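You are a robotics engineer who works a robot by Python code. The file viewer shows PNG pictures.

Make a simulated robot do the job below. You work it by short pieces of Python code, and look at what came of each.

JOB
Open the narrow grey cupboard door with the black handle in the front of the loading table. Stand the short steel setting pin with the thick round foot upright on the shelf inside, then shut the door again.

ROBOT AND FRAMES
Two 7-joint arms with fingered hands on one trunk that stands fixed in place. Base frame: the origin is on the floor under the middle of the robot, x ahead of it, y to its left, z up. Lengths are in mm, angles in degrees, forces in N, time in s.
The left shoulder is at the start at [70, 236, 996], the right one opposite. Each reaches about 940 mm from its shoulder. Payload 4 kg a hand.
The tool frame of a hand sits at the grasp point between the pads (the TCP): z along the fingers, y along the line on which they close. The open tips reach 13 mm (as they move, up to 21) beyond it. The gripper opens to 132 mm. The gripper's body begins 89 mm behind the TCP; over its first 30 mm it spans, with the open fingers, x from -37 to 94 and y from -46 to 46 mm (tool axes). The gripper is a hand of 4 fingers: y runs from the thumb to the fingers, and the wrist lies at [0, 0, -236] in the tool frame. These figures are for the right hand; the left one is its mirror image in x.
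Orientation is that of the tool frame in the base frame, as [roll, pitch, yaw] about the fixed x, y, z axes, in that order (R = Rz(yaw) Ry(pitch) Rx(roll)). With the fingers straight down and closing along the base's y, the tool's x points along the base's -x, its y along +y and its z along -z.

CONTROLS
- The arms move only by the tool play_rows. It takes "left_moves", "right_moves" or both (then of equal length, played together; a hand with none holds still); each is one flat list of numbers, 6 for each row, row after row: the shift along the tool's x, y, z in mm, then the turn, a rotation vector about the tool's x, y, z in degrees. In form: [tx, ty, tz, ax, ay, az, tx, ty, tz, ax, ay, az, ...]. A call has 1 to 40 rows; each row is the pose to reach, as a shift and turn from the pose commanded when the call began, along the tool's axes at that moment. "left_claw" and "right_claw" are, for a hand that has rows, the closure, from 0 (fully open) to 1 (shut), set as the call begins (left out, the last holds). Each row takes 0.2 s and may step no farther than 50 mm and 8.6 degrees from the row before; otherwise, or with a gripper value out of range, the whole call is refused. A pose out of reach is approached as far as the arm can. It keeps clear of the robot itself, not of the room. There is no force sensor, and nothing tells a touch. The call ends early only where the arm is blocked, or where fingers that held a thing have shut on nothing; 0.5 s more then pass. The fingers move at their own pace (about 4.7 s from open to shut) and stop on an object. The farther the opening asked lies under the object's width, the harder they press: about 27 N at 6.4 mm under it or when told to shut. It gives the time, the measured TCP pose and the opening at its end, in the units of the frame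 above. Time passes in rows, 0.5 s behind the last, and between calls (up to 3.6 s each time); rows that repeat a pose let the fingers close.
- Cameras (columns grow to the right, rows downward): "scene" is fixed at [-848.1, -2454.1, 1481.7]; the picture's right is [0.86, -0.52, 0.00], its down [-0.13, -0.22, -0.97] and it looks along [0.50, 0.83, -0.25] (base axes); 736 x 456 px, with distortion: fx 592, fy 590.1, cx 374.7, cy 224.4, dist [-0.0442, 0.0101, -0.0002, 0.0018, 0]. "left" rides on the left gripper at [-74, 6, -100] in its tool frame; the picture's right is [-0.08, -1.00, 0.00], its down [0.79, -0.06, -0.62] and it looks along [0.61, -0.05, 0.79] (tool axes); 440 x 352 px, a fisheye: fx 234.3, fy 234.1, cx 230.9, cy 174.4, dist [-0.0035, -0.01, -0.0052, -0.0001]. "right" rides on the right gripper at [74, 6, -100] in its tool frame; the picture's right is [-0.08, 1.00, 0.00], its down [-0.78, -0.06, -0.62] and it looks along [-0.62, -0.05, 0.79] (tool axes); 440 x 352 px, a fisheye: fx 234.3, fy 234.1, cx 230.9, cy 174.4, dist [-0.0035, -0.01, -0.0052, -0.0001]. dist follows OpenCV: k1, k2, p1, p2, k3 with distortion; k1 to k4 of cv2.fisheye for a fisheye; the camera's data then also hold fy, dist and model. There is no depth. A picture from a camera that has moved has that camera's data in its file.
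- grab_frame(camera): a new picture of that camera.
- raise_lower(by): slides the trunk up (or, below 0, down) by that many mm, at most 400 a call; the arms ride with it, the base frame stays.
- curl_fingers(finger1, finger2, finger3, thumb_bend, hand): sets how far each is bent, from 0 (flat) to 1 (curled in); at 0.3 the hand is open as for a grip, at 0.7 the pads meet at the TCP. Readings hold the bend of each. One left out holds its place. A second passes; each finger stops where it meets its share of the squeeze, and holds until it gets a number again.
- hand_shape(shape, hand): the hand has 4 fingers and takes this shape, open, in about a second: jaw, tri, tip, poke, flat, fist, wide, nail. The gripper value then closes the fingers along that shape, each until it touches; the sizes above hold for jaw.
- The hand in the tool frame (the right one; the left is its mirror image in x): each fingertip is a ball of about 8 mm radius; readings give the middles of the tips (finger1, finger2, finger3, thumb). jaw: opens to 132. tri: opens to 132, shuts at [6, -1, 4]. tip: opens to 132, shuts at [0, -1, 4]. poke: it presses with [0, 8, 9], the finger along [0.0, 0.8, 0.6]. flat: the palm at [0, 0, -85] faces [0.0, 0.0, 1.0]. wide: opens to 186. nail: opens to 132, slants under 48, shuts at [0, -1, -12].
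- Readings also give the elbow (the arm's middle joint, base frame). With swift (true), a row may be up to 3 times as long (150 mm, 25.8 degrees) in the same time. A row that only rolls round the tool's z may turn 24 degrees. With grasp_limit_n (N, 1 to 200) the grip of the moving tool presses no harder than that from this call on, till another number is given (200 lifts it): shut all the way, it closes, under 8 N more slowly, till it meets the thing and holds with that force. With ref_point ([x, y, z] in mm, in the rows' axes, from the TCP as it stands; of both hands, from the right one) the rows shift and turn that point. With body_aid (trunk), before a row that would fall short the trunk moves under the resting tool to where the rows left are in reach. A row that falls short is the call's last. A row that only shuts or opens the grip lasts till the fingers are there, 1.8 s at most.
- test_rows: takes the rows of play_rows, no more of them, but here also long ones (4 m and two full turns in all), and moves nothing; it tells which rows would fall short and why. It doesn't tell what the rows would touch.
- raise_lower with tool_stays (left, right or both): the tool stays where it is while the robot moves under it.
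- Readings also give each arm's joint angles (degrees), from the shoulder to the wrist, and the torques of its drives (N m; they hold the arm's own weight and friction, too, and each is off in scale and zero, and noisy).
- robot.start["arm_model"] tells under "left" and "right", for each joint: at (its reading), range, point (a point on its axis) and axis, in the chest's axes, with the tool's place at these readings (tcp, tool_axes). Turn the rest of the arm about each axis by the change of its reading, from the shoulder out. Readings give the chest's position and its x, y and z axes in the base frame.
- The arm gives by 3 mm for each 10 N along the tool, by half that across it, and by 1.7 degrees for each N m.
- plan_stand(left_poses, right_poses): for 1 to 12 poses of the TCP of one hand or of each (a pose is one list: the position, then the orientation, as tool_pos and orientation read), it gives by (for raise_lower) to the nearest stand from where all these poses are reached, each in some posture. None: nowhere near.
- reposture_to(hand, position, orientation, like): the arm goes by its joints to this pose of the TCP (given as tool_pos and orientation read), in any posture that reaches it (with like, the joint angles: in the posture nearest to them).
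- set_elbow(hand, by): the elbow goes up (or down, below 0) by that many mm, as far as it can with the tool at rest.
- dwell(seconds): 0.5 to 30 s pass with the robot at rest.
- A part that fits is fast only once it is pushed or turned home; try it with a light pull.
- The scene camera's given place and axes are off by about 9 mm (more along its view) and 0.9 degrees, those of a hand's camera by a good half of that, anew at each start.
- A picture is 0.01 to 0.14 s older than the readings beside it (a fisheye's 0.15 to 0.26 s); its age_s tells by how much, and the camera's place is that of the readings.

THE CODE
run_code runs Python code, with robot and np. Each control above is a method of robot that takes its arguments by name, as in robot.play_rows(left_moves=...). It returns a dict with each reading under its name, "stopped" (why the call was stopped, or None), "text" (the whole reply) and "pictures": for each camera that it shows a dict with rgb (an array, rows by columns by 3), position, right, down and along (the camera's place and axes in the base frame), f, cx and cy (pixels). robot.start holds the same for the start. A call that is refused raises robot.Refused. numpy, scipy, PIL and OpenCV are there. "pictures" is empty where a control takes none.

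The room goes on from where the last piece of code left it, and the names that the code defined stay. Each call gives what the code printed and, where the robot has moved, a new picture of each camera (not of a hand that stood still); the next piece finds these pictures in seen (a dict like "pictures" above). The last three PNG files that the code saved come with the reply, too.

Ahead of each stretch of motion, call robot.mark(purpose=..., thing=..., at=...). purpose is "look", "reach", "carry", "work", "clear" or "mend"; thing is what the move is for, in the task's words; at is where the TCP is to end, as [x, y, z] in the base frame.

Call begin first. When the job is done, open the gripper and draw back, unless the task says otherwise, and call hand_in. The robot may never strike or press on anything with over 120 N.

Request:
begin()

```text
The code runs in /workdir/runs/start0.
time_s: 0.0
left_tool_pos: [547.4, 120.8, 1057.6]
left_orientation: [179.8, -0.2, 180.0]
left_gripper_width: 131.6
left_shape: jaw
left_bend: [0.3, 0.3, 0.3, 0.3]
left_fingertips: [[-22.3, 73.2, 5.6], [0.2, 74.2, 5.2], [22.6, 74.5, 5.2], [0.8, -76.5, 3.8]]
left_joint angles: [152.9, -2.0, -146.3, 67.9, -81.5, 76.7, -139.9]
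left_joint torques: [18.48, 4.33, 1.34, -7.5, 0.03, -0.05, 0.15]
left_elbow: [250.6, 205.7, 1293.6]
right_tool_pos: [389.6, -290.2, 976.9]
right_orientation: [-180.0, -0.1, 179.9]
right_gripper_width: 131.8
right_shape: jaw
right_bend: [0.3, 0.3, 0.3, 0.3]
right_fingertips: [[23.5, 73.7, 4.9], [-0.4, 73.7, 5.5], [-23.8, 74.0, 4.3], [-0.1, -75.6, 4.3]]
right_joint angles: [-1.2, 145.4, 28.1, 120.7, -68.0, 56.5, 58.2]
right_joint torques: [8.67, 5.92, 4.98, -6.79, 0.01, 0.0, 0.04]
right_elbow: [103.0, -420.7, 1290.1]
trunk travel left (down, up): [-475.0, 465.0]
chest position: [2.7, -0.2, 995.7]
chest axes: [[1.0, -0.0002, -0.0027], [0.0002, 1.0, 0.0009], [0.0027, -0.0009, 1.0]]
at 0 s; pictures: scene, right, left
```

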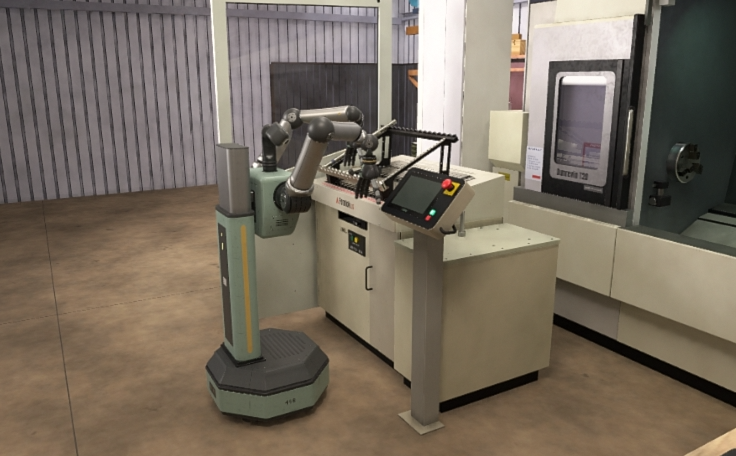

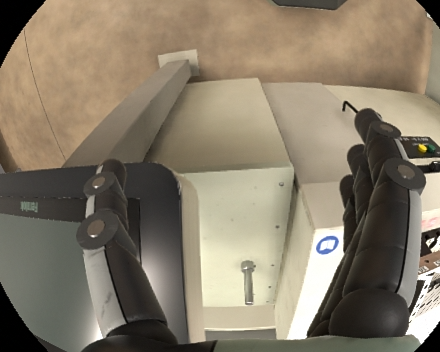

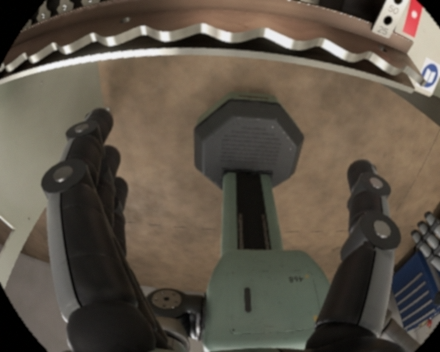

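```python
import cv2, json
from PIL import Image
S=robot.start
print(S.keys())
for k,p in S['pictures'].items():
    print(k,{a:b for a,b in p.items() if a!='rgb'})
print(S['arm_model'])
def save(img,name,box=None,s=3):
    im=Image.fromarray(np.asarray(img).astype(np.uint8))
    if box: im=im.crop(box)
    im=im.resize((im.width*s,im.height*s),Image.BICUBIC); im.save(name)
save(S['pictures']['scene']['rgb'],'a.png',(240,90,580,400),4)
save(S['pictures']['right']['rgb'],'b.png',None,3)
save(S['pictures']['left']['rgb'],'c.png',None,3)
```

```text
dict_keys(['stopped', 'text', 'time_s', 'left_tool_pos', 'left_orientation', 'left_gripper_width', 'left_shape', 'left_bend', 'left_fingertips', 'left_joint angles', 'left_joint torques', 'left_elbow', 'right_tool_pos', 'right_orientation', 'right_gripper_width', 'right_shape', 'right_bend', 'right_fingertips', 'right_joint angles', 'right_joint torques', 'right_elbow', 'trunk travel left (down, up)', 'chest position', 'chest axes', 'pictures', 'arm_model'])
scene {'position': array([ -848.1, -2454.1,  1481.7]), 'right': array([ 0.8565, -0.5161,  0.    ]), 'down': array([-0.1301, -0.2159, -0.9677]), 'along': array([ 0.4995,  0.8288, -0.2521]), 'f': 592.0, 'cx': 374.7, 'cy': 224.4, 'fy': 590.1, 'dist': array([-0.0442,  0.0101, -0.0002,  0.0018,  0.    ]), 'model': 'radial', 'age_s': 0.117}
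right {'position': array([ 315.1, -285.5, 1078.2]), 'right': array([ 0.0788,  0.9969, -0.0012]), 'down': array([ 0.7846, -0.0613,  0.6169]), 'along': array([ 0.615 , -0.0497, -0.787 ]), 'f': 234.3, 'cx': 230.9, 'cy': 174.4, 'fy': 234.1, 'dist': array([-0.0035, -0.01  , -0.0052, -0.0001]), 'model': 'fisheye', 'age_s': 0.248}
left {'position': array([ 619.4,  127. , 1157.5]), 'right': array([ 0.0759, -0.9971, -0.0022]), 'down': array([-0.7843, -0.061 ,  0.6174]), 'along': array([-0.6158, -0.0452, -0.7867]), 'f': 234.3, 'cx': 230.9, 'cy': 174.4, 'fy': 234.1, 'dist': array([-0.0035, -0.01  , -0.0052, -0.0001]), 'model': 'fisheye', 'age_s': 0.191}
{'left': {'at': [152.87, -2.03, -146.33, 67.89, -81.49, 76.71, -139.92], 'range': [[-66.0, 170.0], [-23.0, 147.0], [-147.0, 147.0], [2.0, 144.0], [-84.0, 84.0], [-115.0, 115.0], [-172.0, 172.0]], 'point': [[67.3, 163.2, 0.3], [67.3, 236.4, 0.2], [114.5, 232.8, 93.1], [247.7, 207.0, 297.3], [490.3, 65.0, 319.4], [539.5, 123.4, 301.5], [539.8, 123.4, 246.5]], 'axis': [[0.0, -1.0, 0.0009], [-0.8912, 0.0004, 0.4535], [-0.4533, 0.0346, -0.8907], [0.5075, 0.8315, -0.226], [-0.1441, -0.1767, -0.9737], [-0.765, 0.644, -0.0036], [-0.0041, 0.0008, 1.0]], 'slides': [False, False, False, False, False, False, False], 'tcp': [540.5, 123.2, 65.1], 'tool_axes': [[-1.0, 0.0002, -0.0041], [0.0002, 1.0, -0.0008], [0.0041, -0.0008, -1.0]]}, 'right': {'at': [-1.25, 145.39, 28.13, 120.65, -68.04, 56.47, 58.21], 'range': [[-66.0, 170.0], [-23.0, 147.0], [-147.0, 147.0], [2.0, 144.0], [-84.0, 84.0], [-115.0, 115.0], [-172.0, 172.0]], 'point': [[67.3, -161.3, 0.6], [67.3, -234.6, 0.7], [68.9, -293.7, 86.5], [100.6, -419.4, 294.6], [326.7, -254.0, 263.6], [382.5, -288.5, 220.5], [382.7, -288.6, 165.5]], 'axis': [[0.0, -1.0, 0.0009], [-0.9998, 0.0, 0.0191], [0.0157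, -0.5673, 0.8234], [-0.4618, 0.7263, 0.5092], [0.4656, -0.2901, 0.8361], [0.5275, 0.8496, 0.001], [0.0044, -0.0015, -1.0]], 'slides': [False, False, False, False, False, False, False], 'tcp': [383.5, -288.9, -15.8], 'tool_axes': [[-1.0, 0.0009, -0.0044], [0.0009, 1.0, -0.0015], [0.0044, -0.0015, -1.0]]}}
at 0 s; pictures: a.png, b.png, c.png
```

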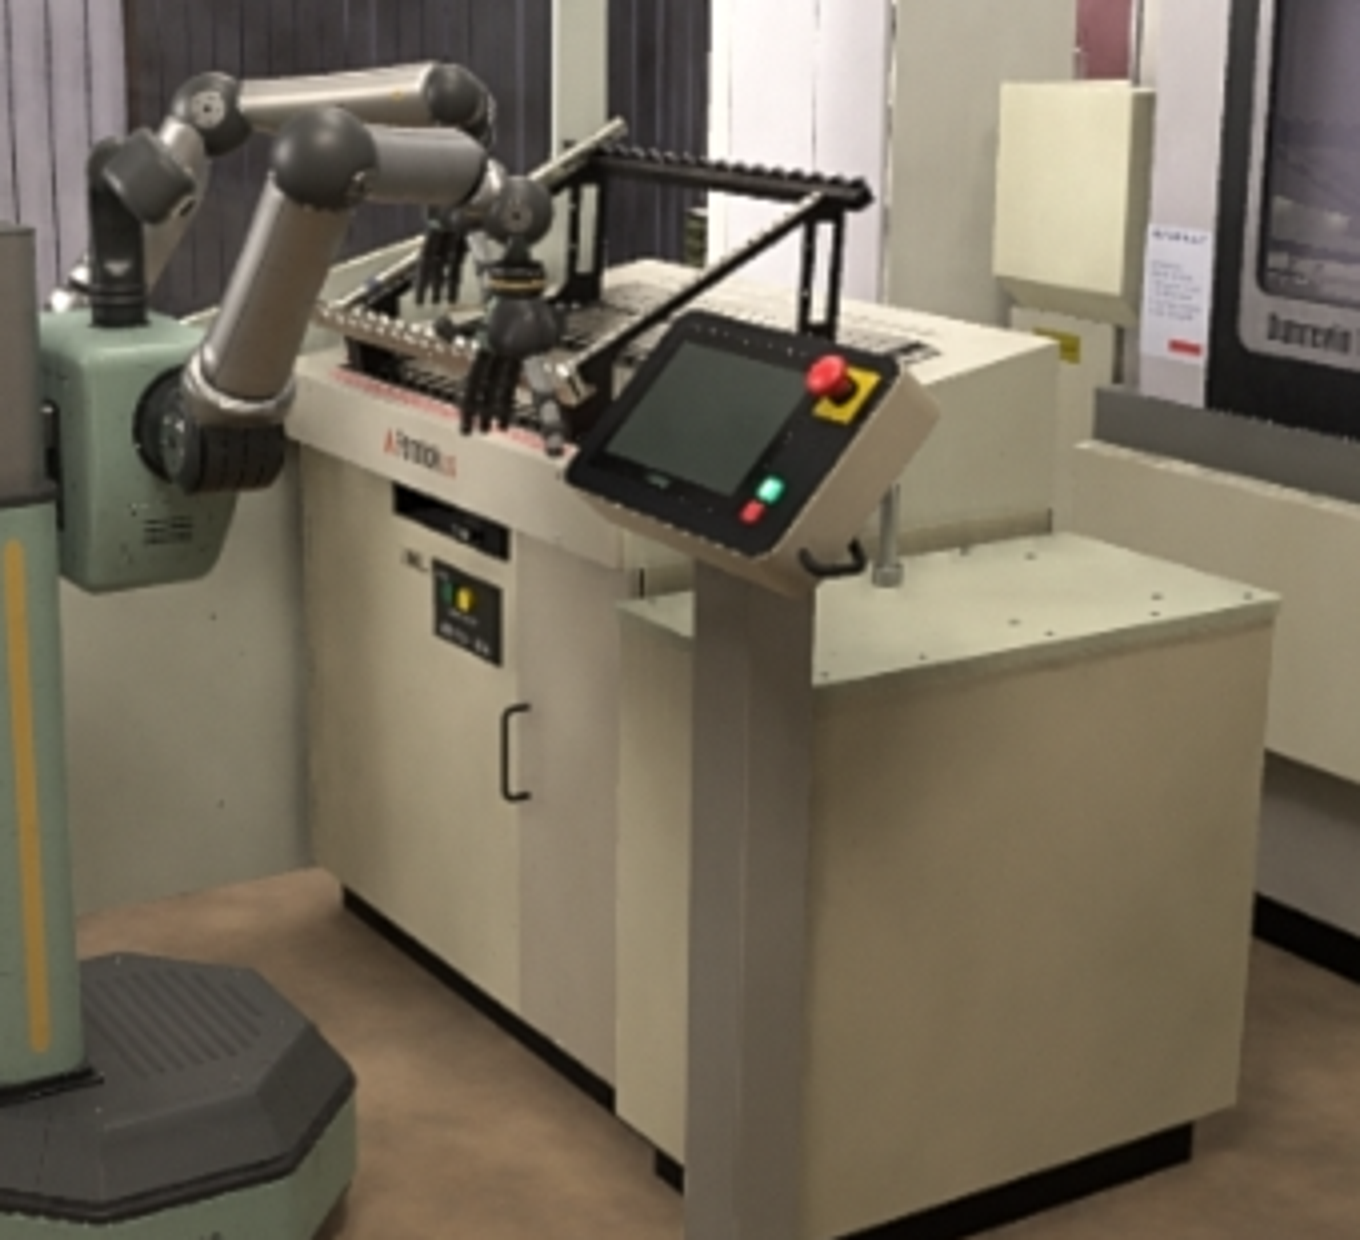

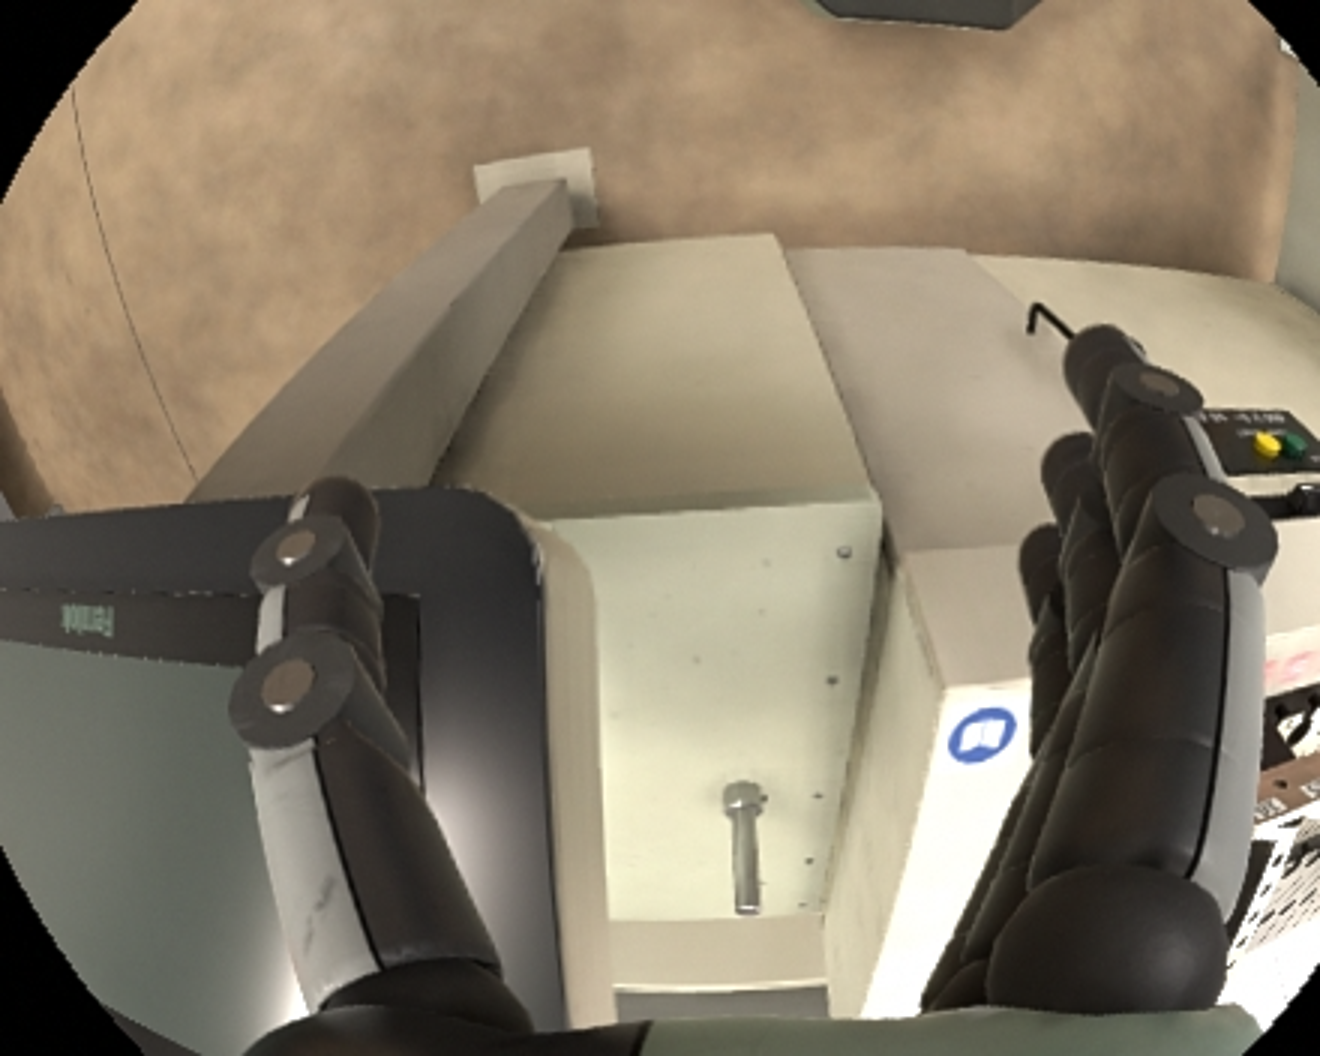

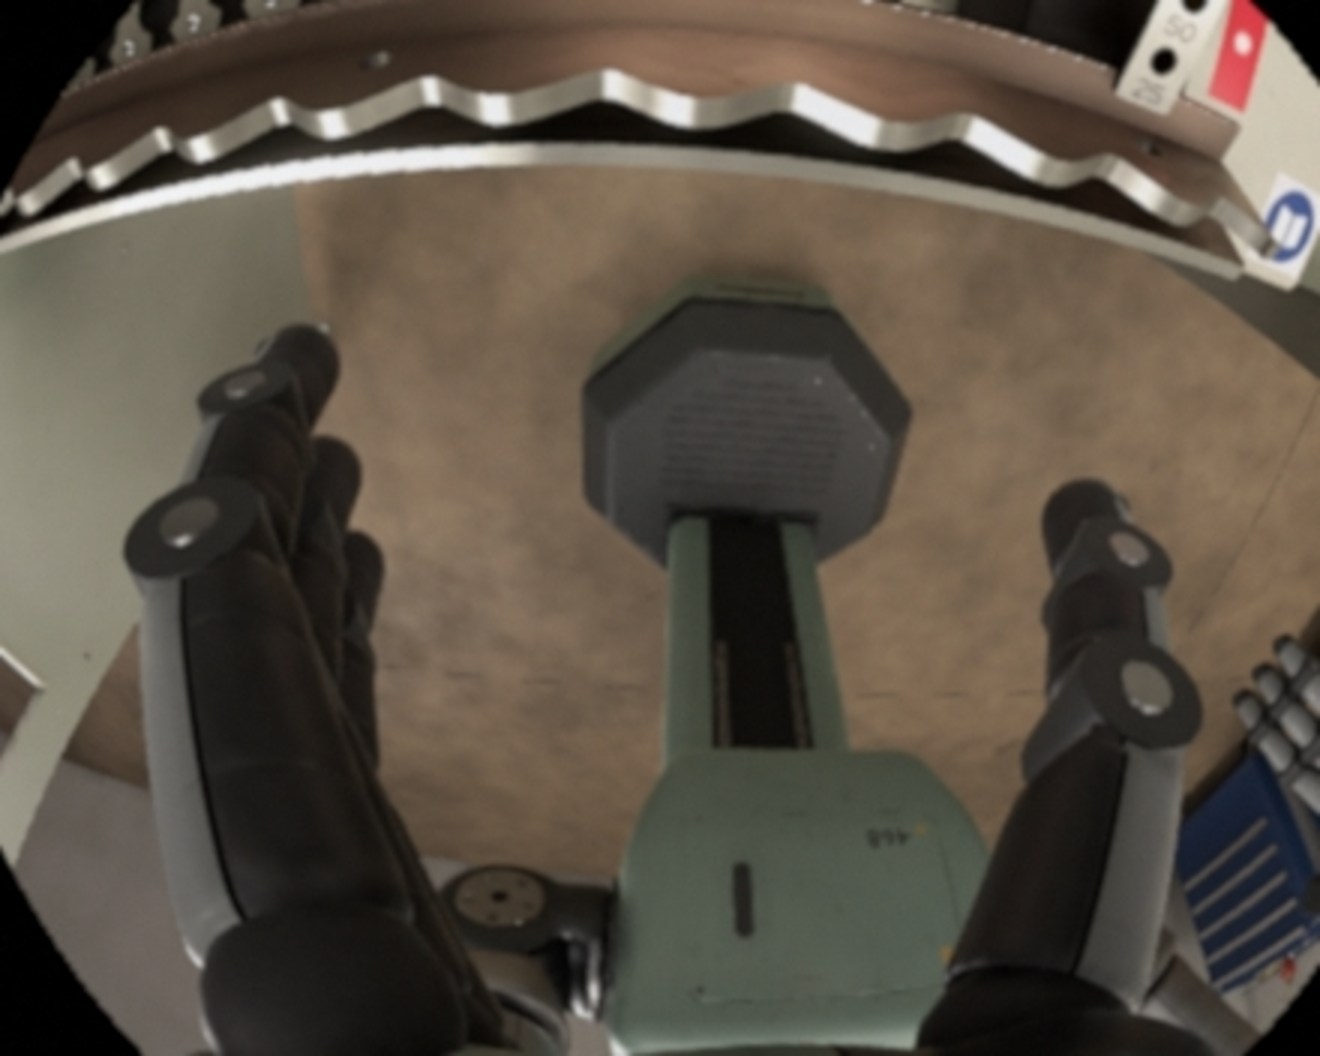

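```python
from scipy.spatial.transform import Rotation as Rot
np.set_printoptions(precision=1,suppress=True,linewidth=160)
def Kmat(p): return np.array([[p['f'],0,p['cx']],[0,p.get('fy',p['f']),p['cy']],[0,0,1.]])
def Rc(p): 
    M=np.array([p['right'],p['down'],p['along']],float).T
    u,s,v=np.linalg.svd(M); return u@v
def ray(p,uv):
    pts=np.array([[uv]],float)
    if p['model']=='fisheye':
        x=(uv[0]-p['cx'])/p['f'];y=(uv[1]-p['cy'])/p['fy'];td=np.hypot(x,y);k=p['dist'];t=td
        for i in range(30): t=td/(1+k[0]*t**2+k[1]*t**4+k[2]*t**6+k[3]*t**8)
        d=np.array([np.sin(t)*x/td,np.sin(t)*y/td,np.cos(t)])
    else:
        n=cv2.undistortPoints(pts,Kmat(p),np.array(p['dist']))[0,0]; d=np.array([n[0],n[1],1]); d/=np.linalg.norm(d)
    return np.array(p['position'],float),Rc(p)@d
def proj(p,X):
    X=np.atleast_2d(np.array(X,float)); c=(X-p['position'])@Rc(p)
    if p['model']=='fisheye':
        r=np.hypot(c[:,0],c[:,1]);t=np.arctan2(r,c[:,2]);k=p['dist'];td=t*(1+k[0]*t**2+k[1]*t**4+k[2]*t**6+k[3]*t**8)
        return np.stack([p['cx']+p['f']*td*c[:,0]/r,p['cy']+p['fy']*td*c[:,1]/r],1)
    return cv2.projectPoints(c,np.zeros(3),np.zeros(3),Kmat(p),np.array(p['dist']))[0][:,0]
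def tri(*obs):
    A=np.zeros((3,3));b=np.zeros(3);rs=[ray(p,uv) for p,uv in obs]
    for o,d in rs:
        M=np.eye(3)-np.outer(d,d);A+=M;b+=M@o
    X=np.linalg.solve(A,b)
    return X,np.array([np.linalg.norm(np.cross(X-o,d)) for o,d in rs])
def hit(p,uv,ax,val):
    o,d=ray(p,uv); return o+d*(val-o[ax])/d[ax]
sc0=S['pictures']['scene'];r0=S['pictures']['right'];l0=S['pictures']['left']
A=lambda x,y:((x+.5)/4+240-.5,(y+.5)/4+90-.5)
B=lambda x,y:((x+.5)/3-.5,(y+.5)/3-.5)
print('pin foot',tri((sc0,A(888,575)),(r0,B(744,797))))
print('cab corner top',tri((sc0,A(618,602)),(r0,B(880,498))))
print('cab corner bottom',tri((sc0,A(616,1113)),(r0,B(775,234))))
print('door bottom left',tri((sc0,A(520,1016)),(r0,B(965,250))))
print('handle bottom corner',tri((sc0,A(505,797)),(r0,B(1036,306))))
print('handle bottom root',tri((sc0,A(529,796)),(r0,B(1031,332))))
print('table lower corner',tri((sc0,A(622,570)),(r0,B(903,552))))
print('post foot',hit(sc0,(421,434),2,0),hit(sc0,(398,414),2,0),hit(sc0,(444,426),2,0),[hit(r0,B(*q),2,0) for q in [(474,167),(590,148),(598,226)]])
save(sc0['rgb'],'a.png',(340,190,420,370),7)
save(sc0['rgb'],'b.png',(370,150,490,260),10)
save(r0['rgb'],'c.png',(180,230,320,330),9)
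```

```text
pin foot (array([ 956.7, -284.8,  711.9]), array([2.6, 2.6]))
cab corner top (array([ 616.6, -182.1,  693.9]), array([12.2, 12.2]))
cab corner bottom (array([ 605.8, -193.4,   31.2]), array([16.7, 16.7]))
door bottom left (array([637.9, 107.5,  32.6]), array([21.5, 21.5]))
handle bottom corner (array([600.7,  74.1, 370.8]), array([17.8, 17.8]))
handle bottom root (array([637.9,  76.5, 363.1]), array([18.6, 18.6]))
table lower corner (array([ 633.4, -170.3,  729.4]), array([8.9, 8.9]))
post foot [ 441.2 -691.1    0. ] [ 441.3 -514.6    0. ] [ 559.8 -694.7    0. ] [array([ 438.3, -633.9,    0. ]), array([ 437.2, -451. ,    0. ]), array([ 563.3, -454.5,    0. ])]
at 0 s; pictures: a.png, b.png, c.png
```

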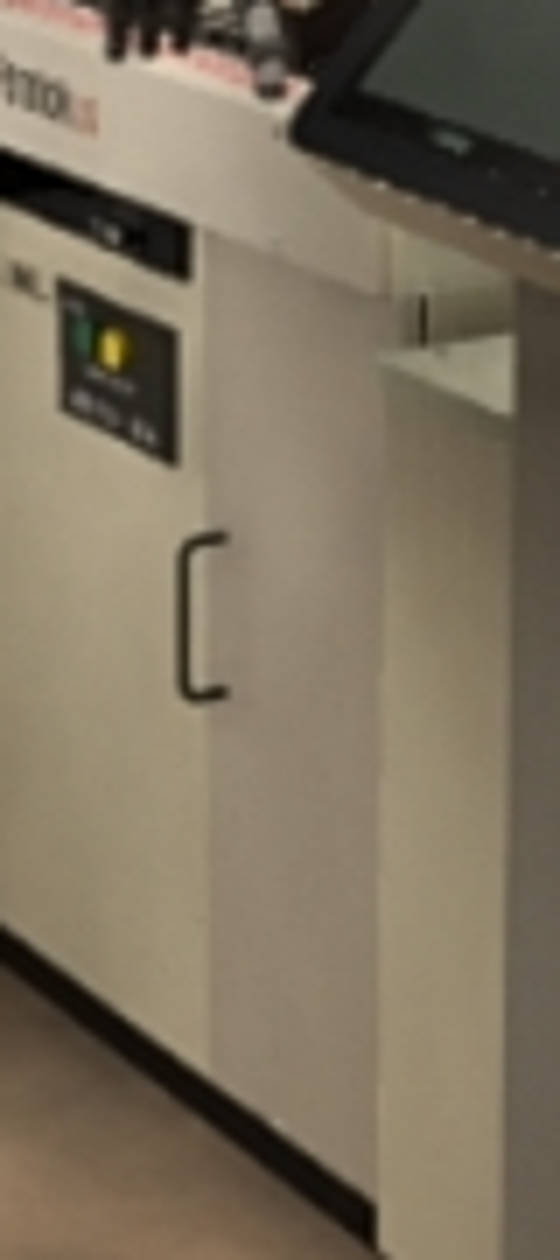

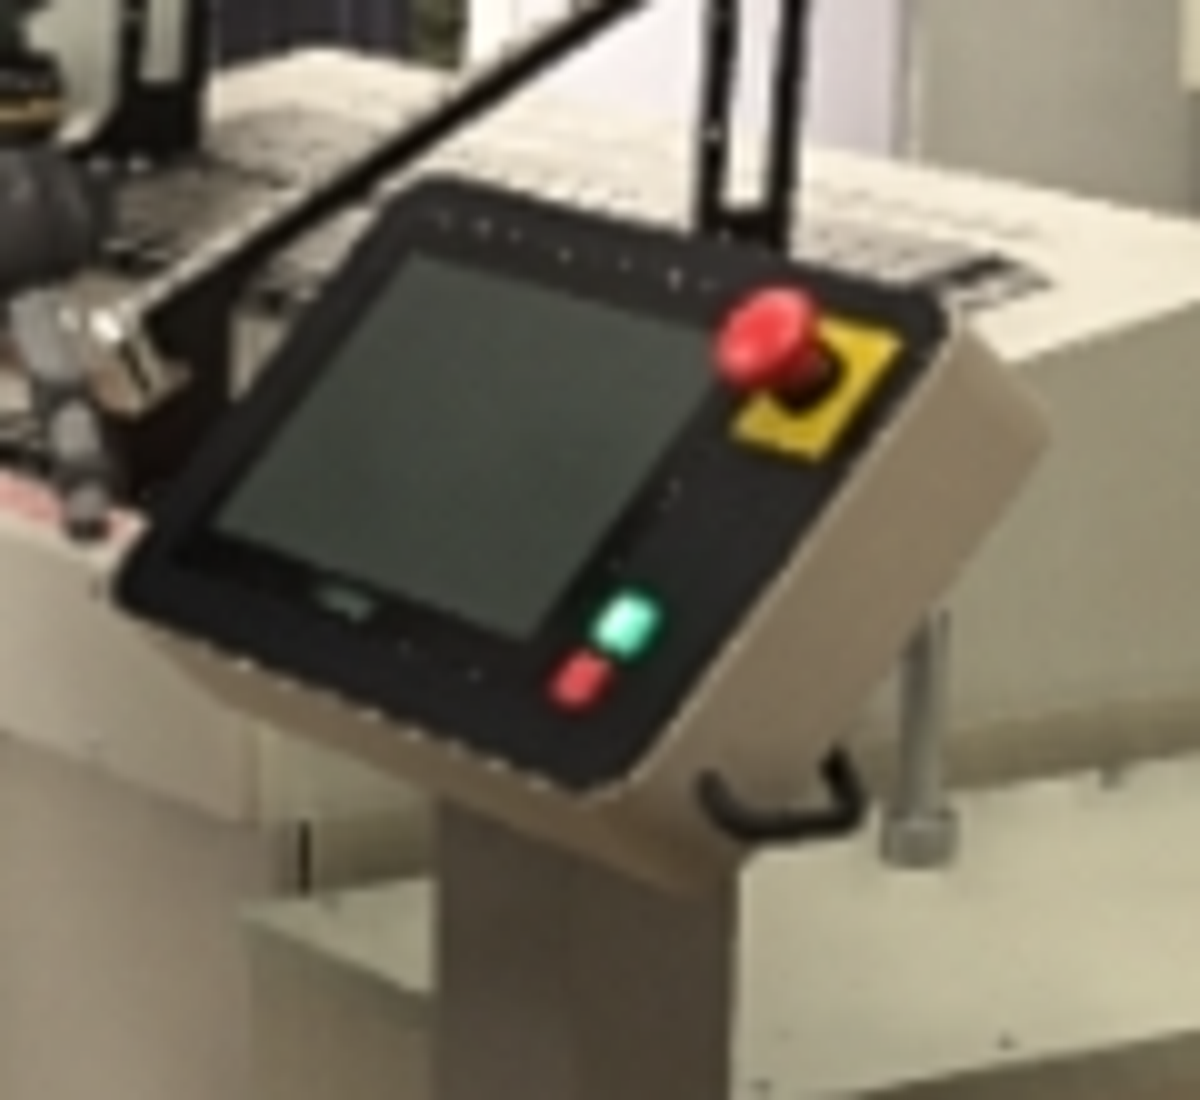

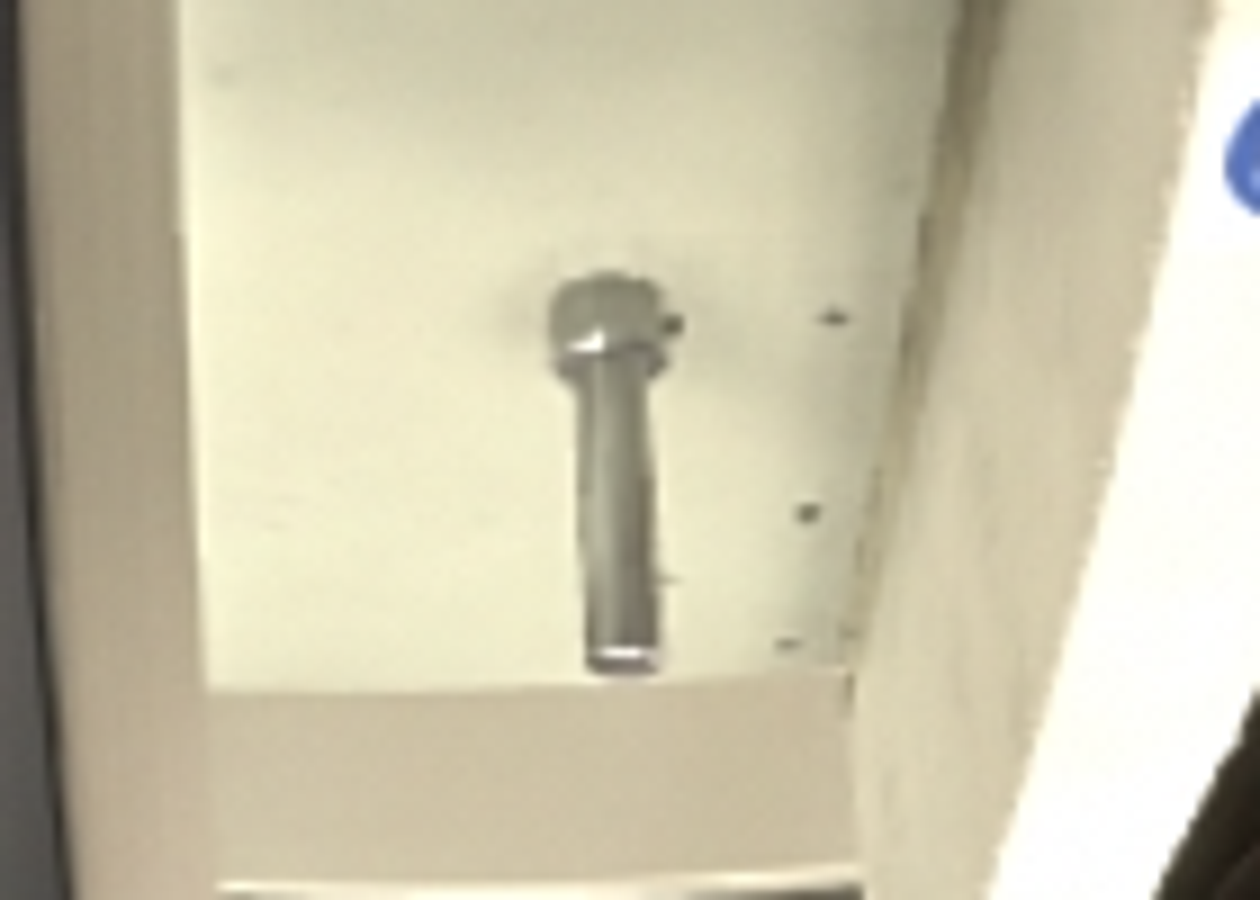

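```python
def RR(o): return Rot.from_euler('xyz',o,degrees=True).as_matrix()
def pose(r,h): return np.array(r[h+'_tool_pos'],float),RR(r[h+'_orientation'])
AM=S['arm_model']
def fk(h,q,chest=None,axes=None):
    m=AM[h]; P=[np.array(x,float) for x in m['point']]; Ax=[np.array(x,float) for x in m['axis']]
    t=np.array(m['tcp'],float); T=np.array(m['tool_axes'],float).T
    for i in range(7):
        R=Rot.from_rotvec(Ax[i]/np.linalg.norm(Ax[i])*np.radians(q[i]-m['at'][i])).as_matrix()
        for j in range(i+1,7): P[j]=P[i]+R@(P[j]-P[i]); Ax[j]=R@Ax[j]
        t=P[i]+R@(t-P[i]); T=R@T
    P=np.array(P)
    if chest is not None: P=P+chest; t=t+chest
    return P,t,T,np.array(Ax)
pts={}
for h in('left','right'):
    p,R=pose(S,h)
    for i,f in enumerate(S[h+'_fingertips']): pts[h[0]+'f%d'%i]=p+R@np.array(f)
    pts[h[0]+'el']=np.array(S[h+'_elbow']); pts[h[0]+'wr']=p+R@np.array([0,0,-236])
def overlay(p,pts,name,box,s,lines=None):
    im=Image.fromarray(np.asarray(p['rgb']).astype(np.uint8))
    if box is None: box=(0,0,im.width,im.height)
    im=im.crop(box); im=np.array(im.resize((im.width*s,im.height*s),Image.BICUBIC))
    f=lambda uv:(int(round((uv[0]-box[0]+.5)*s-.5)),int(round((uv[1]-box[1]+.5)*s-.5)))
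    for k,X in pts.items():
        c=f(proj(p,X)[0]); cv2.circle(im,c,3,(255,0,0),-1); cv2.putText(im,k,(c[0]+4,c[1]-4),0,0.45,(0,255,0),1)
    for a,b in (lines or []):
        U=proj(p,np.linspace(a,b,30))
        for i in range(29): cv2.line(im,f(U[i]),f(U[i+1]),(0,160,255),1)
    Image.fromarray(im).save(name)
overlay(sc0,pts,'a.png',(260,90,410,220),9)
for k in pts: print(k,pts[k],proj(sc0,pts[k]))
```

```text
lf0 [ 569.7  194.  1052.2] [[344.8 157.7]]
lf1 [ 547.2  195.  1052.7] [[340.8 157.9]]
lf2 [ 524.8  195.3 1052.7] [[336.8 158.2]]
lf3 [ 546.6   44.3 1053.5] [[355.2 161.5]]
lel [ 250.6  205.7 1293.6] [[283.8 112. ]]
lwr [ 548.2  120.  1293.6] [[347.5 110.7]]
rf0 [ 366.2 -216.5  972. ] [[348.5 190.7]]
rf1 [ 390.1 -216.5  971.4] [[353.2 190.3]]
rf2 [ 413.5 -216.2  972.6] [[357.8 189.5]]
rf3 [ 389.6 -365.8  972.6] [[370.4 196. ]]
rel [ 103.  -420.7 1290.1] [[311.9 123.8]]
rwr [ 390.  -290.2 1212.9] [[361.3 136.9]]
at 0 s; pictures: a.png
```

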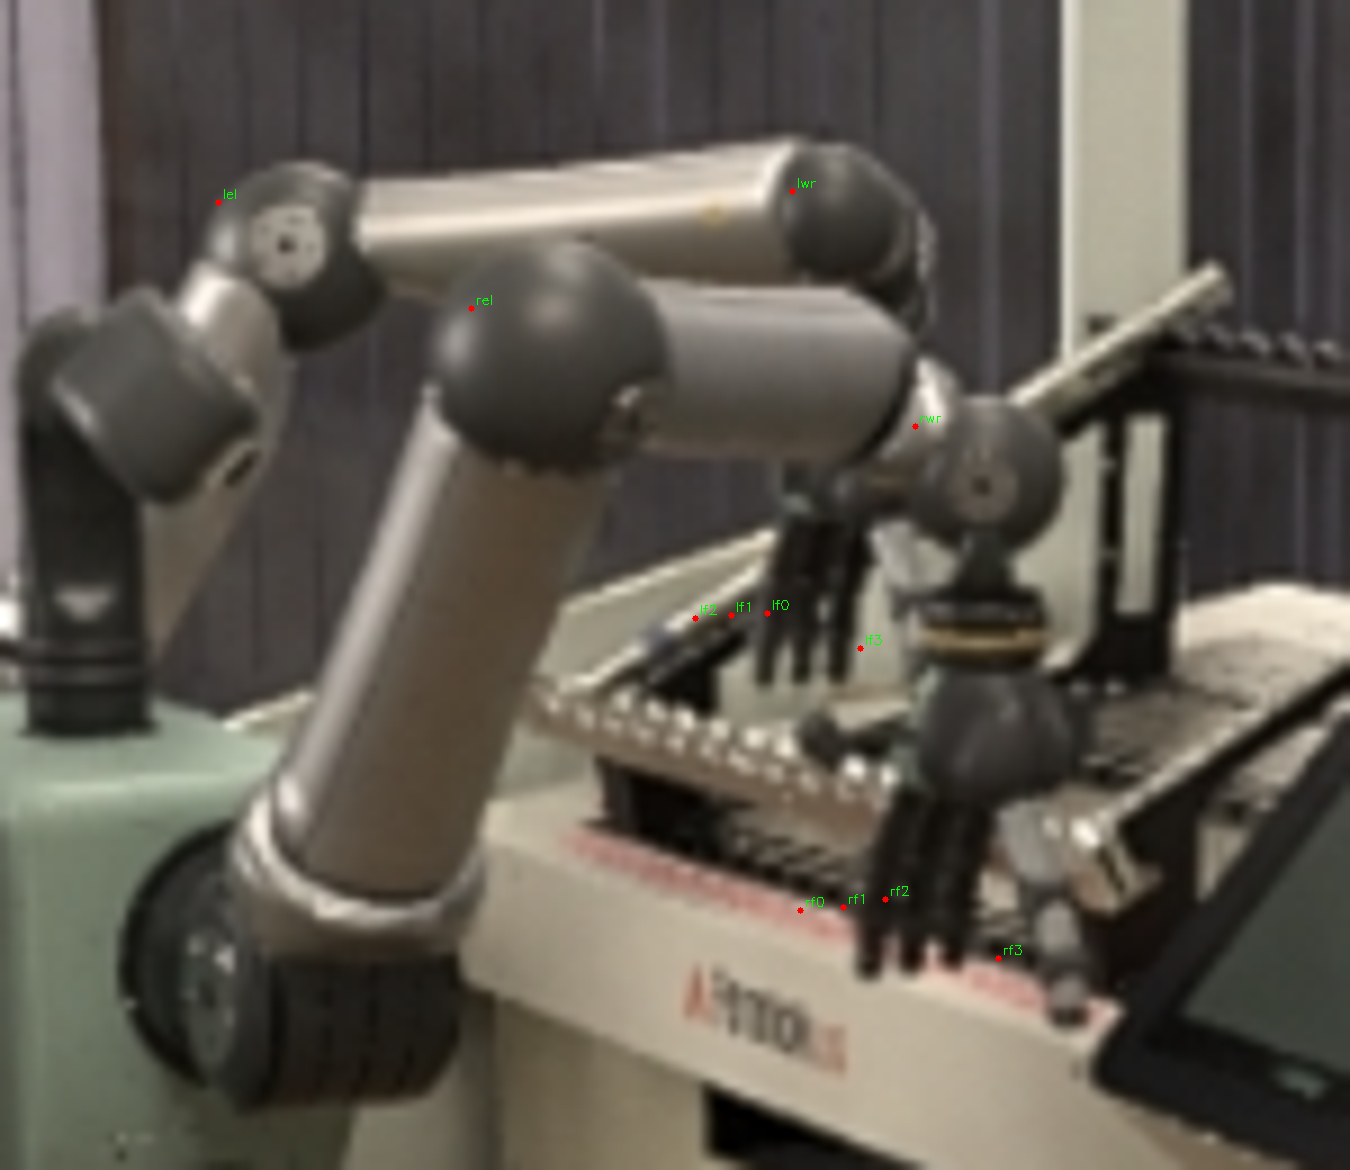

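```python
from scipy.optimize import least_squares
C=lambda x,y:((x+.5)/9+260-.5,(y+.5)/9+90-.5)
known=[('lf2',C(765,675)),('lf1',C(801,672)),('lf0',C(838,670)),('rf0',C(870,966)),('rf1',C(912,960)),('rf2',C(953,955)),('rf3',C(1067,1011)),('rwr',C(984,478)),('rel',C(548,358))]
known=[(pts[k],uv) for k,uv in known]
def adj(p,d):
    q=dict(p); R=Rc(p); q['position']=np.array(p['position'],float)+R@d[:3]; R2=R@Rot.from_rotvec(np.radians(d[3:])).as_matrix()
    q['right'],q['down'],q['along']=R2[:,0],R2[:,1],R2[:,2]; return q
D=lambda x,y:((x+.5)/7+340-.5,(y+.5)/7+190-.5)
E=lambda x,y:((x+.5)/10+370-.5,(y+.5)/10+150-.5)
F=lambda x,y:((x+.5)/9+180-.5,(y+.5)/9+230-.5)
cor={'pinfoot':(E(920,838),F(609,335)),'cabtop':(E(243,912),B(880,498)),'cabbot':(A(616,1113),B(775,234)),'doorbl':(D(211,1075),B(965,250)),
'hcorner':(D(187,695),B(1036,306)),'hroot':(D(228,692),B(1031,332)),'tablow':(E(256,826),B(903,552)),
'pf1':((421,434),B(474,167)),'pf2':((398,414),B(590,148)),'bolt':(E(335,895),B(844,551))}
def res(x):
    s=adj(sc0,x[:6]);r=adj(r0,x[6:12]);o=[]
    for X,uv in known: o+=list((proj(s,X)[0]-uv)/0.5)
    Xs=x[12:].reshape(-1,3);dd=dict(zip(cor,Xs))
    for X,(a,b) in zip(Xs,cor.values()): o+=list((proj(s,X)[0]-a)/0.7)+list((proj(r,X)[0]-b)/0.7)
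    o+=list(x[:3]/np.array([6,6,12]))+list(x[3:6]/0.6)+list(x[6:9]/3)+list(x[9:12]/0.35)
    o+=[(dd['pf1'][2]-8)/5,(dd['pf2'][2]-8)/5]+list((dd['cabtop']-dd['cabbot'])[:2]/3)
    return np.array(o)
x0=np.r_[np.zeros(12),np.concatenate([tri((sc0,a),(r0,b))[0] for a,b in cor.values()])]
sol=least_squares(res,x0);print(sol.x[:12].round(2).tolist(),sol.fun)
for k,X in zip(cor,sol.x[12:].reshape(-1,3)):print(k,X)
dS=sol.x[:6];dR=sol.x[6:12];sc=adj(sc0,dS);r0a=adj(r0,dR)
```

```text
[-2.6, 3.57, 5.45, 0.67, -0.7, -0.07, -1.5, 2.93, 0.29, 0.03, -0.18, 0.03] [ 0.1 -0.4 -0.  -0.3 -0.2 -0.3  0.1 -0.3  0.3  0.2  0.4 -0.3  0.4  0.2  0.6  0.4 -1.   0.7  0.4 -0.7  0.  -0.5 -0.1  0.6 -0.1  0.4 -0.2 -0.1  0.2 -0.5 -0.3
  0.  -0.1  0.2  0.4 -0.   0.1 -0.2 -0.1  0.  -0.   0.  -0.3  0.2 -0.   0.1 -0.  -0.1 -0.1 -0.  -0.1 -0.2 -0.2  0.1 -0.8  0.6 -0.1  0.4 -0.4  0.6  0.5  1.1
 -1.2 -0.1 -0.5  1.   0.1  0.1 -0.5  0.1 -0.2 -0.3 -0.6  0.4]
pinfoot [ 900.4 -290.2  752.8]
cabtop [ 575.9 -193.5  734.6]
cabbot [ 577.8 -194.6   81.6]
doorbl [604.7  89.6  92.5]
hcorner [567.5  52.3 421.6]
hroot [600.3  52.3 417.6]
tablow [ 586.2 -186.8  774.5]
pf1 [ 438.4 -637.     6.8]
pf2 [ 438.2 -455.1    6.4]
bolt [ 609.7 -216.2  743.4]
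at 0 s; pictures: none, as the robot has not moved
```

```python
print('handle top',hit(sc,D(187,545),1,52.3),hit(sc,D(228,537),1,52.3),hit(sc,D(184,620),1,52.3),hit(sc,D(205,696),1,52.3),hit(sc,D(205,540),1,52.3))
print('door top left',hit(sc,D(205,232),0,603))
print('pin top',hit(r0a,F(623,660),0,900.4),'foot edges',hit(r0a,F(549,335),0,900.4),hit(r0a,F(666,335),0,900.4),'shaft',hit(r0a,F(580,500),0,900.4),hit(r0a,F(654,500),0,900.4))
print('pin scene',hit(sc,E(920,857),1,-290),hit(sc,E(920,820),1,-290))
for nm,a,b in [('console LL',E(117,595),B(515,510)),('screen LL',E(212,525),B(385,680)),('logo',E(345,603),B(88,620))]:
    print(nm,tri((sc,a),(r0a,b)))
print('table top corner',hit(r0a,B(945,688),0,586),hit(r0a,B(945,688),1,-187))
print('table back',hit(sc,A(1058,342),1,-187))
for y in(-330,-345,-360):
  print('console top left',hit(sc,E(430,178),1,y),hit(r0a,B(565,1025),1,y),hit(r0a,B(545,600),1,y),hit(r0a,B(598,600),1,y),hit(r0a,B(612,1025),1,y))
print('cab top',[hit(sc,A(*q),2,737) for q in[(1280,597),(1075,533),(815,682)]])
print('base',[hit(l0,B(*q),2,200) for q in[(690,295),(830,308),(912,412),(585,385),(880,520)]])
print('base r',[hit(r0a,B(*q),2,200) for q in[(832,18),(1007,30)]])
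print('base s',[hit(sc,A(*q),2,200) for q in[(355,1080),(260,970),(130,955),(290,1170)]])
print('wall',hit(sc,A(312,868),2,0),hit(sc,A(80,915),2,0),hit(l0,B(300,190),2,0),hit(l0,B(130,630),2,0),hit(r0a,B(1275,280),2,0))
print('table left',hit(sc,A(312,868),0,603))
save(l0['rgb'],'a.png',(330,0,440,130),8)
save(r0['rgb'],'b.png',(300,80,440,352),5)
save(sc0['rgb'],'c.png',(190,0,420,456),3)
```

```text
handle top [566.5  52.3 537.7] [601.   52.3 538.1] [563.6  52.3 480.4] [581.   52.3 418.1] [581.6  52.3 539. ]
door top left [603.   87.6 761. ]
pin top [ 900.4 -290.1  863.9] foot edges [ 900.4 -308.8  752.8] [ 900.4 -272.7  755. ] shaft [ 900.4 -300.8  811. ] [ 900.4 -279.2  812.3]
pin scene [ 899.5 -290.   741. ] [ 898.7 -290.   759.5]
console LL (array([ 419.5, -342.3,  935.6]), array([1.7, 1.7]))
screen LL (array([ 444.6, -378.4,  970.8]), array([2.5, 2.5]))
logo (array([ 430.2, -503.3,  963. ]), array([3., 3.]))
table top corner [ 586.  -187.5  876.9] [ 587.3 -187.   875.8]
table back [1248.1 -187.   990.5]
console top left [ 583.6 -330.  1099.4] [ 482.9 -330.  1048.9] [ 424.  -330.   967.7] [ 467.5 -330.   923. ] [ 539.1 -330.  1037.5]
console top left [ 573.5 -345.  1102.1] [ 540.9 -345.  1038.1] [ 461.4 -345.   928.4] [ 520.1 -345.   868.1] [ 616.8 -345.  1022.7]
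console top left [ 563.4 -360.  1104.7] [ 598.9 -360.  1027.3] [ 498.7 -360.   889.1] [ 572.6 -360.   813.2] [ 694.4 -360.  1007.9]
cab top [array([1265.2, -568.8,  737. ]), array([1277.8, -205.4,  737. ]), array([ 591.2, -557.4,  737. ])]
base [array([282.3, 108.7, 200. ]), array([282. , -94.4, 200. ]), array([ 124.2, -258.2,  200. ]), array([126.8, 258.1, 200. ]), array([ -95.2, -254.9,  200. ])]
base r [array([ 269.3, -124.6,  200. ]), array([267.4,  98.8, 200. ])]
base s [array([ 237.8, -164. ,  200. ]), array([267.8, 176.2, 200. ]), array([139.2, 305.9, 200. ]), array([  83.8, -319.1,  200. ])]
wall [683.2 919.    0. ] [281.  923.7   0. ] [412.4 815.3   0. ] [-872.1 1875.9   -0. ] [632.3 850.4   0. ]
table left [603.  742.5  77.4]
at 0 s; pictures: a.png, b.png, c.png
```

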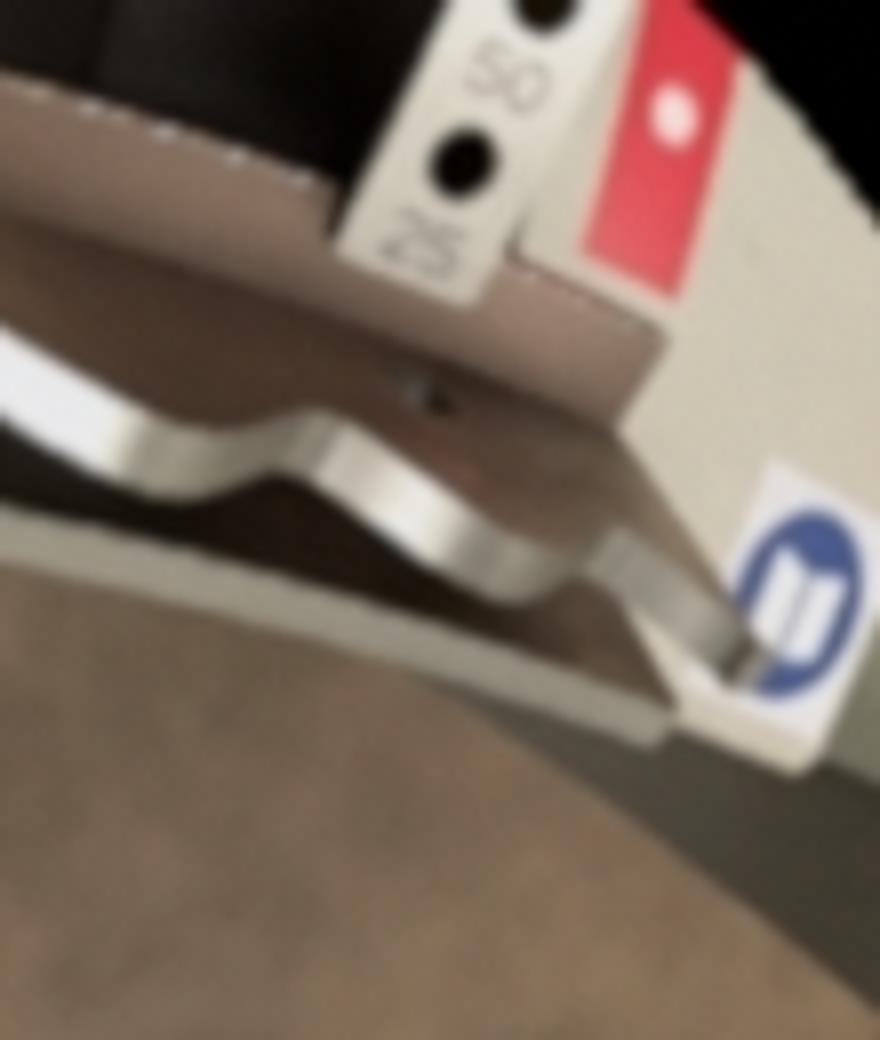

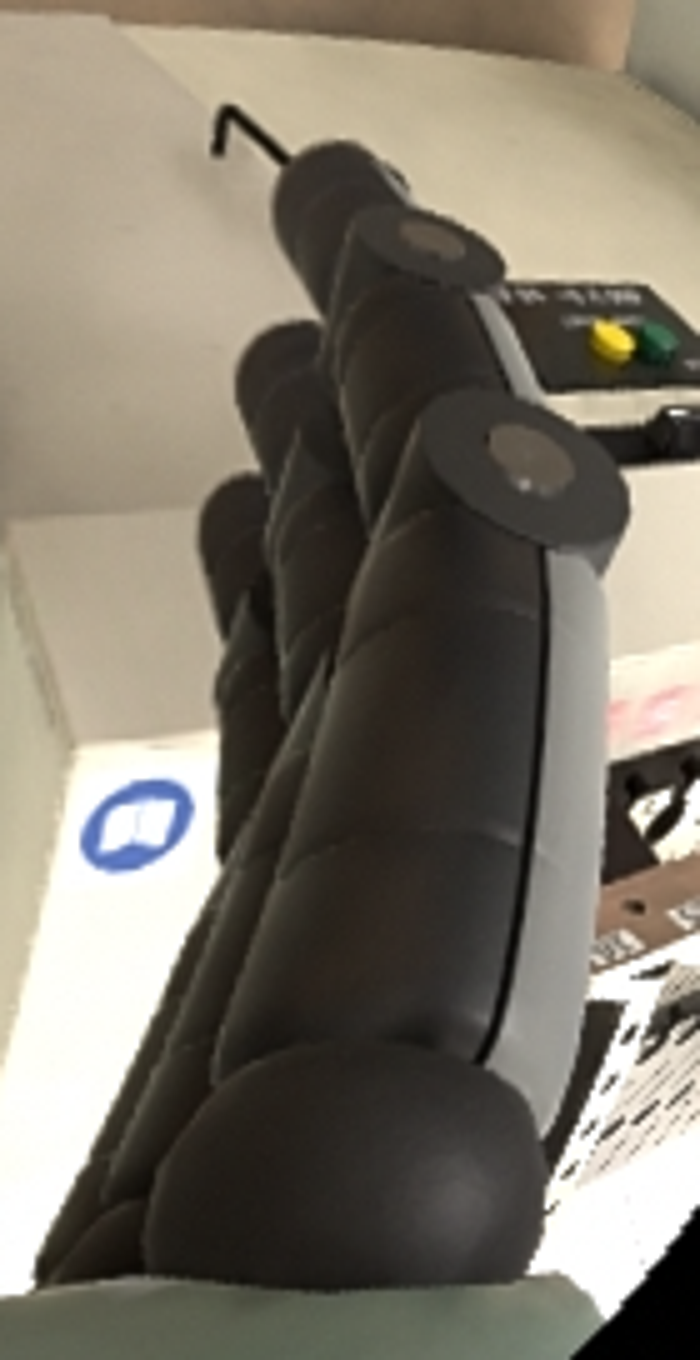

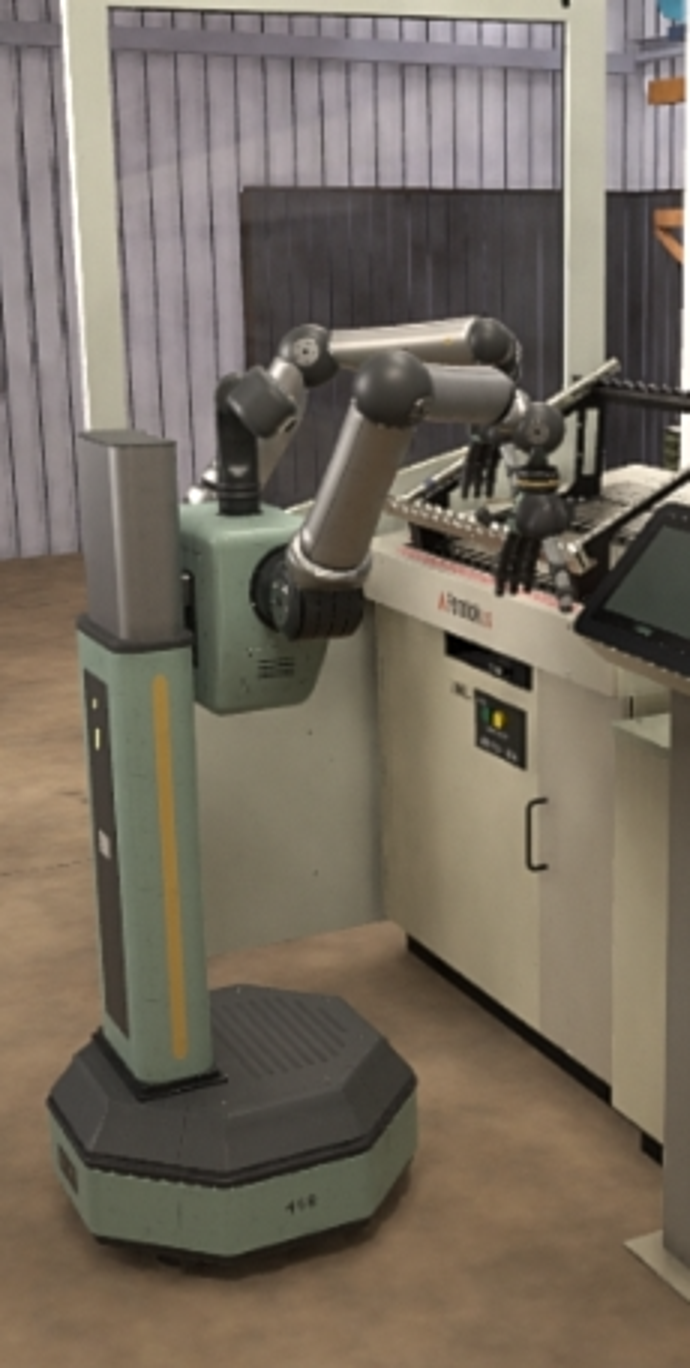

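```python
def ori(yaw,tilt,up=True,hand='right'):
    y,t=np.radians([yaw,tilt]); z=np.array([np.cos(y)*np.cos(t),np.sin(y)*np.cos(t),-np.sin(t)])
    u=np.array([np.cos(y)*np.sin(t),np.sin(y)*np.sin(t),np.cos(t)])
    x=u if (up==(hand=='right')) else -u
    return np.stack([x,np.cross(z,x),z],1)
def eul(R): return Rot.from_matrix(R).as_euler('xyz',degrees=True)
def rows(p0,R0,poses):
    o=[]
    for p,R in poses: o+=list(R0.T@(np.array(p)-p0))+list(Rot.from_matrix(R0.T@R).as_rotvec(degrees=True))
    return [float(v) for v in o]
pr,Rr=pose(S,'right');pl,Rl=pose(S,'left')
t=robot.test_rows(right_moves=rows(pr,Rr,[([600,-265,950],ori(0,45,False)),([900,-290,830],ori(0,25,False))]))
print(t)
t=robot.test_rows(right_moves=rows(pr,Rr,[([400,-100,700],ori(10,60,False)),([565,52,480],ori(20,25,False))]))
print(t)
print(robot.plan_stand(right_poses=[[565,52,480]+list(eul(ori(20,25,False))),[900,-290,830]+list(eul(ori(0,25,False)))]))
for h in('left','right'):
    P,t,T,Ax=fk(h,np.zeros(7));print(P,t,T.round(2).tolist(),Ax.round(2).tolist())
print([m for m in dir(robot) if not m.startswith('_')])
```

```text
{'stopped': None, 'text': 'right hand would fall short: row 2 (row 2: joint 1, 2 at its end (1 is at the shoulder); short by 31.0 mm and 2.0 degrees; another posture of the arm reaches the last pose; with body_aid the robot looks for a place from which the rows are in reach)\nright fingertips at the last pose, as now bent (base frame): [[893.0, -215.0, 809.0], [903.0, -215.0, 830.0], [913.0, -215.0, 851.0], [902.0, -364.0, 830.0]]', 'right hand would fall short': 'row 2 (row 2: joint 1, 2 at its end (1 is at the shoulder); short by 31.0 mm and 2.0 degrees; another posture of the arm reaches the last pose; with body_aid the robot looks for a place from which the rows are in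 reach)', 'right fingertips at the last pose, as now bent (base frame)': [[893.0, -215.0, 809.0], [903.0, -215.0, 830.0], [913.0, -215.0, 851.0], [902.0, -364.0, 830.0]], 'pictures': {}}
{'stopped': None, 'text': 'right hand would fall short: row 1, 2 (row 1: joint 4 at its end (1 is at the shoulder); short by 172.0 mm and 17.0 degrees; another posture of the arm reaches the last pose; with body_aid the robot looks for a place from which the rows are in reach)\nright fingertips at the last pose, as now bent (base frame): [[534.0, 120.0, 458.0], [543.0, 123.0, 479.0], [552.0, 127.0, 500.0], [593.0, -17.0, 479.0]]', 'right hand would fall short': 'row 1, 2 (row 1: joint 4 at its end (1 is at the shoulder); short by 172.0 mm and 17.0 degrees; another posture of the arm reaches the last pose; with body_aid the robot looks for a place from which the rows are in reach)', 'right fingertips at the last pose, as now bent (base frame)': [[534.0, 120.0, 458.0], [543.0, 123.0, 479.0], [552.0, 127.0, 500.0], [593.0, -17.0, 479.0]], 'pictures': {}}
{'stopped': None, 'text': 'by: 0.0', 'by': 0.0, 'pictures': {}}
[[  67.3  163.2    0.3]
 [  67.3  236.4    0.3]
 [  67.6  236.3 -104. ]
 [  99.7  236.1 -347.1]
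 [  69.   235.8 -627.4]
 [  69.3  235.7 -705.8]
 [  69.3  235.7 -760.8]] [  69.7  235.6 -942.2] [[-0.0, 1.0, 0.0], [1.0, 0.0, -0.0], [-0.0, 0.0, -1.0]] [[0.0, -1.0, 0.0], [1.0, -0.0, 0.0], [-0.0, 0.0, 1.0], [0.0, -1.0, 0.0], [1.0, 0.0, 0.0], [0.0, -1.0, 0.0], [-0.0, 0.0, 1.0]]
[[  67.3 -161.3    0.6]
 [  67.3 -234.6    0.7]
 [  67.5 -234.7 -103.5]
 [  99.7 -234.9 -346.6]
 [  69.  -235.1 -626.7]
 [  69.3 -235.3 -705.2]
 [  69.5 -235.3 -760.2]] [  69.9 -235.4 -941.5] [[-0.0, 1.0, 0.0], [1.0, 0.0, -0.0], [-0.0, 0.0, -1.0]] [[0.0, -1.0, 0.0], [-1.0, -0.0, -0.0], [0.0, -0.0, -1.0], [0.0, -1.0, 0.0], [-1.0, -0.0, -0.0], [0.0, -1.0, 0.0], [0.0, -0.0, -1.0]]
['Refused', 'start']
at 0 s; pictures: scene
```

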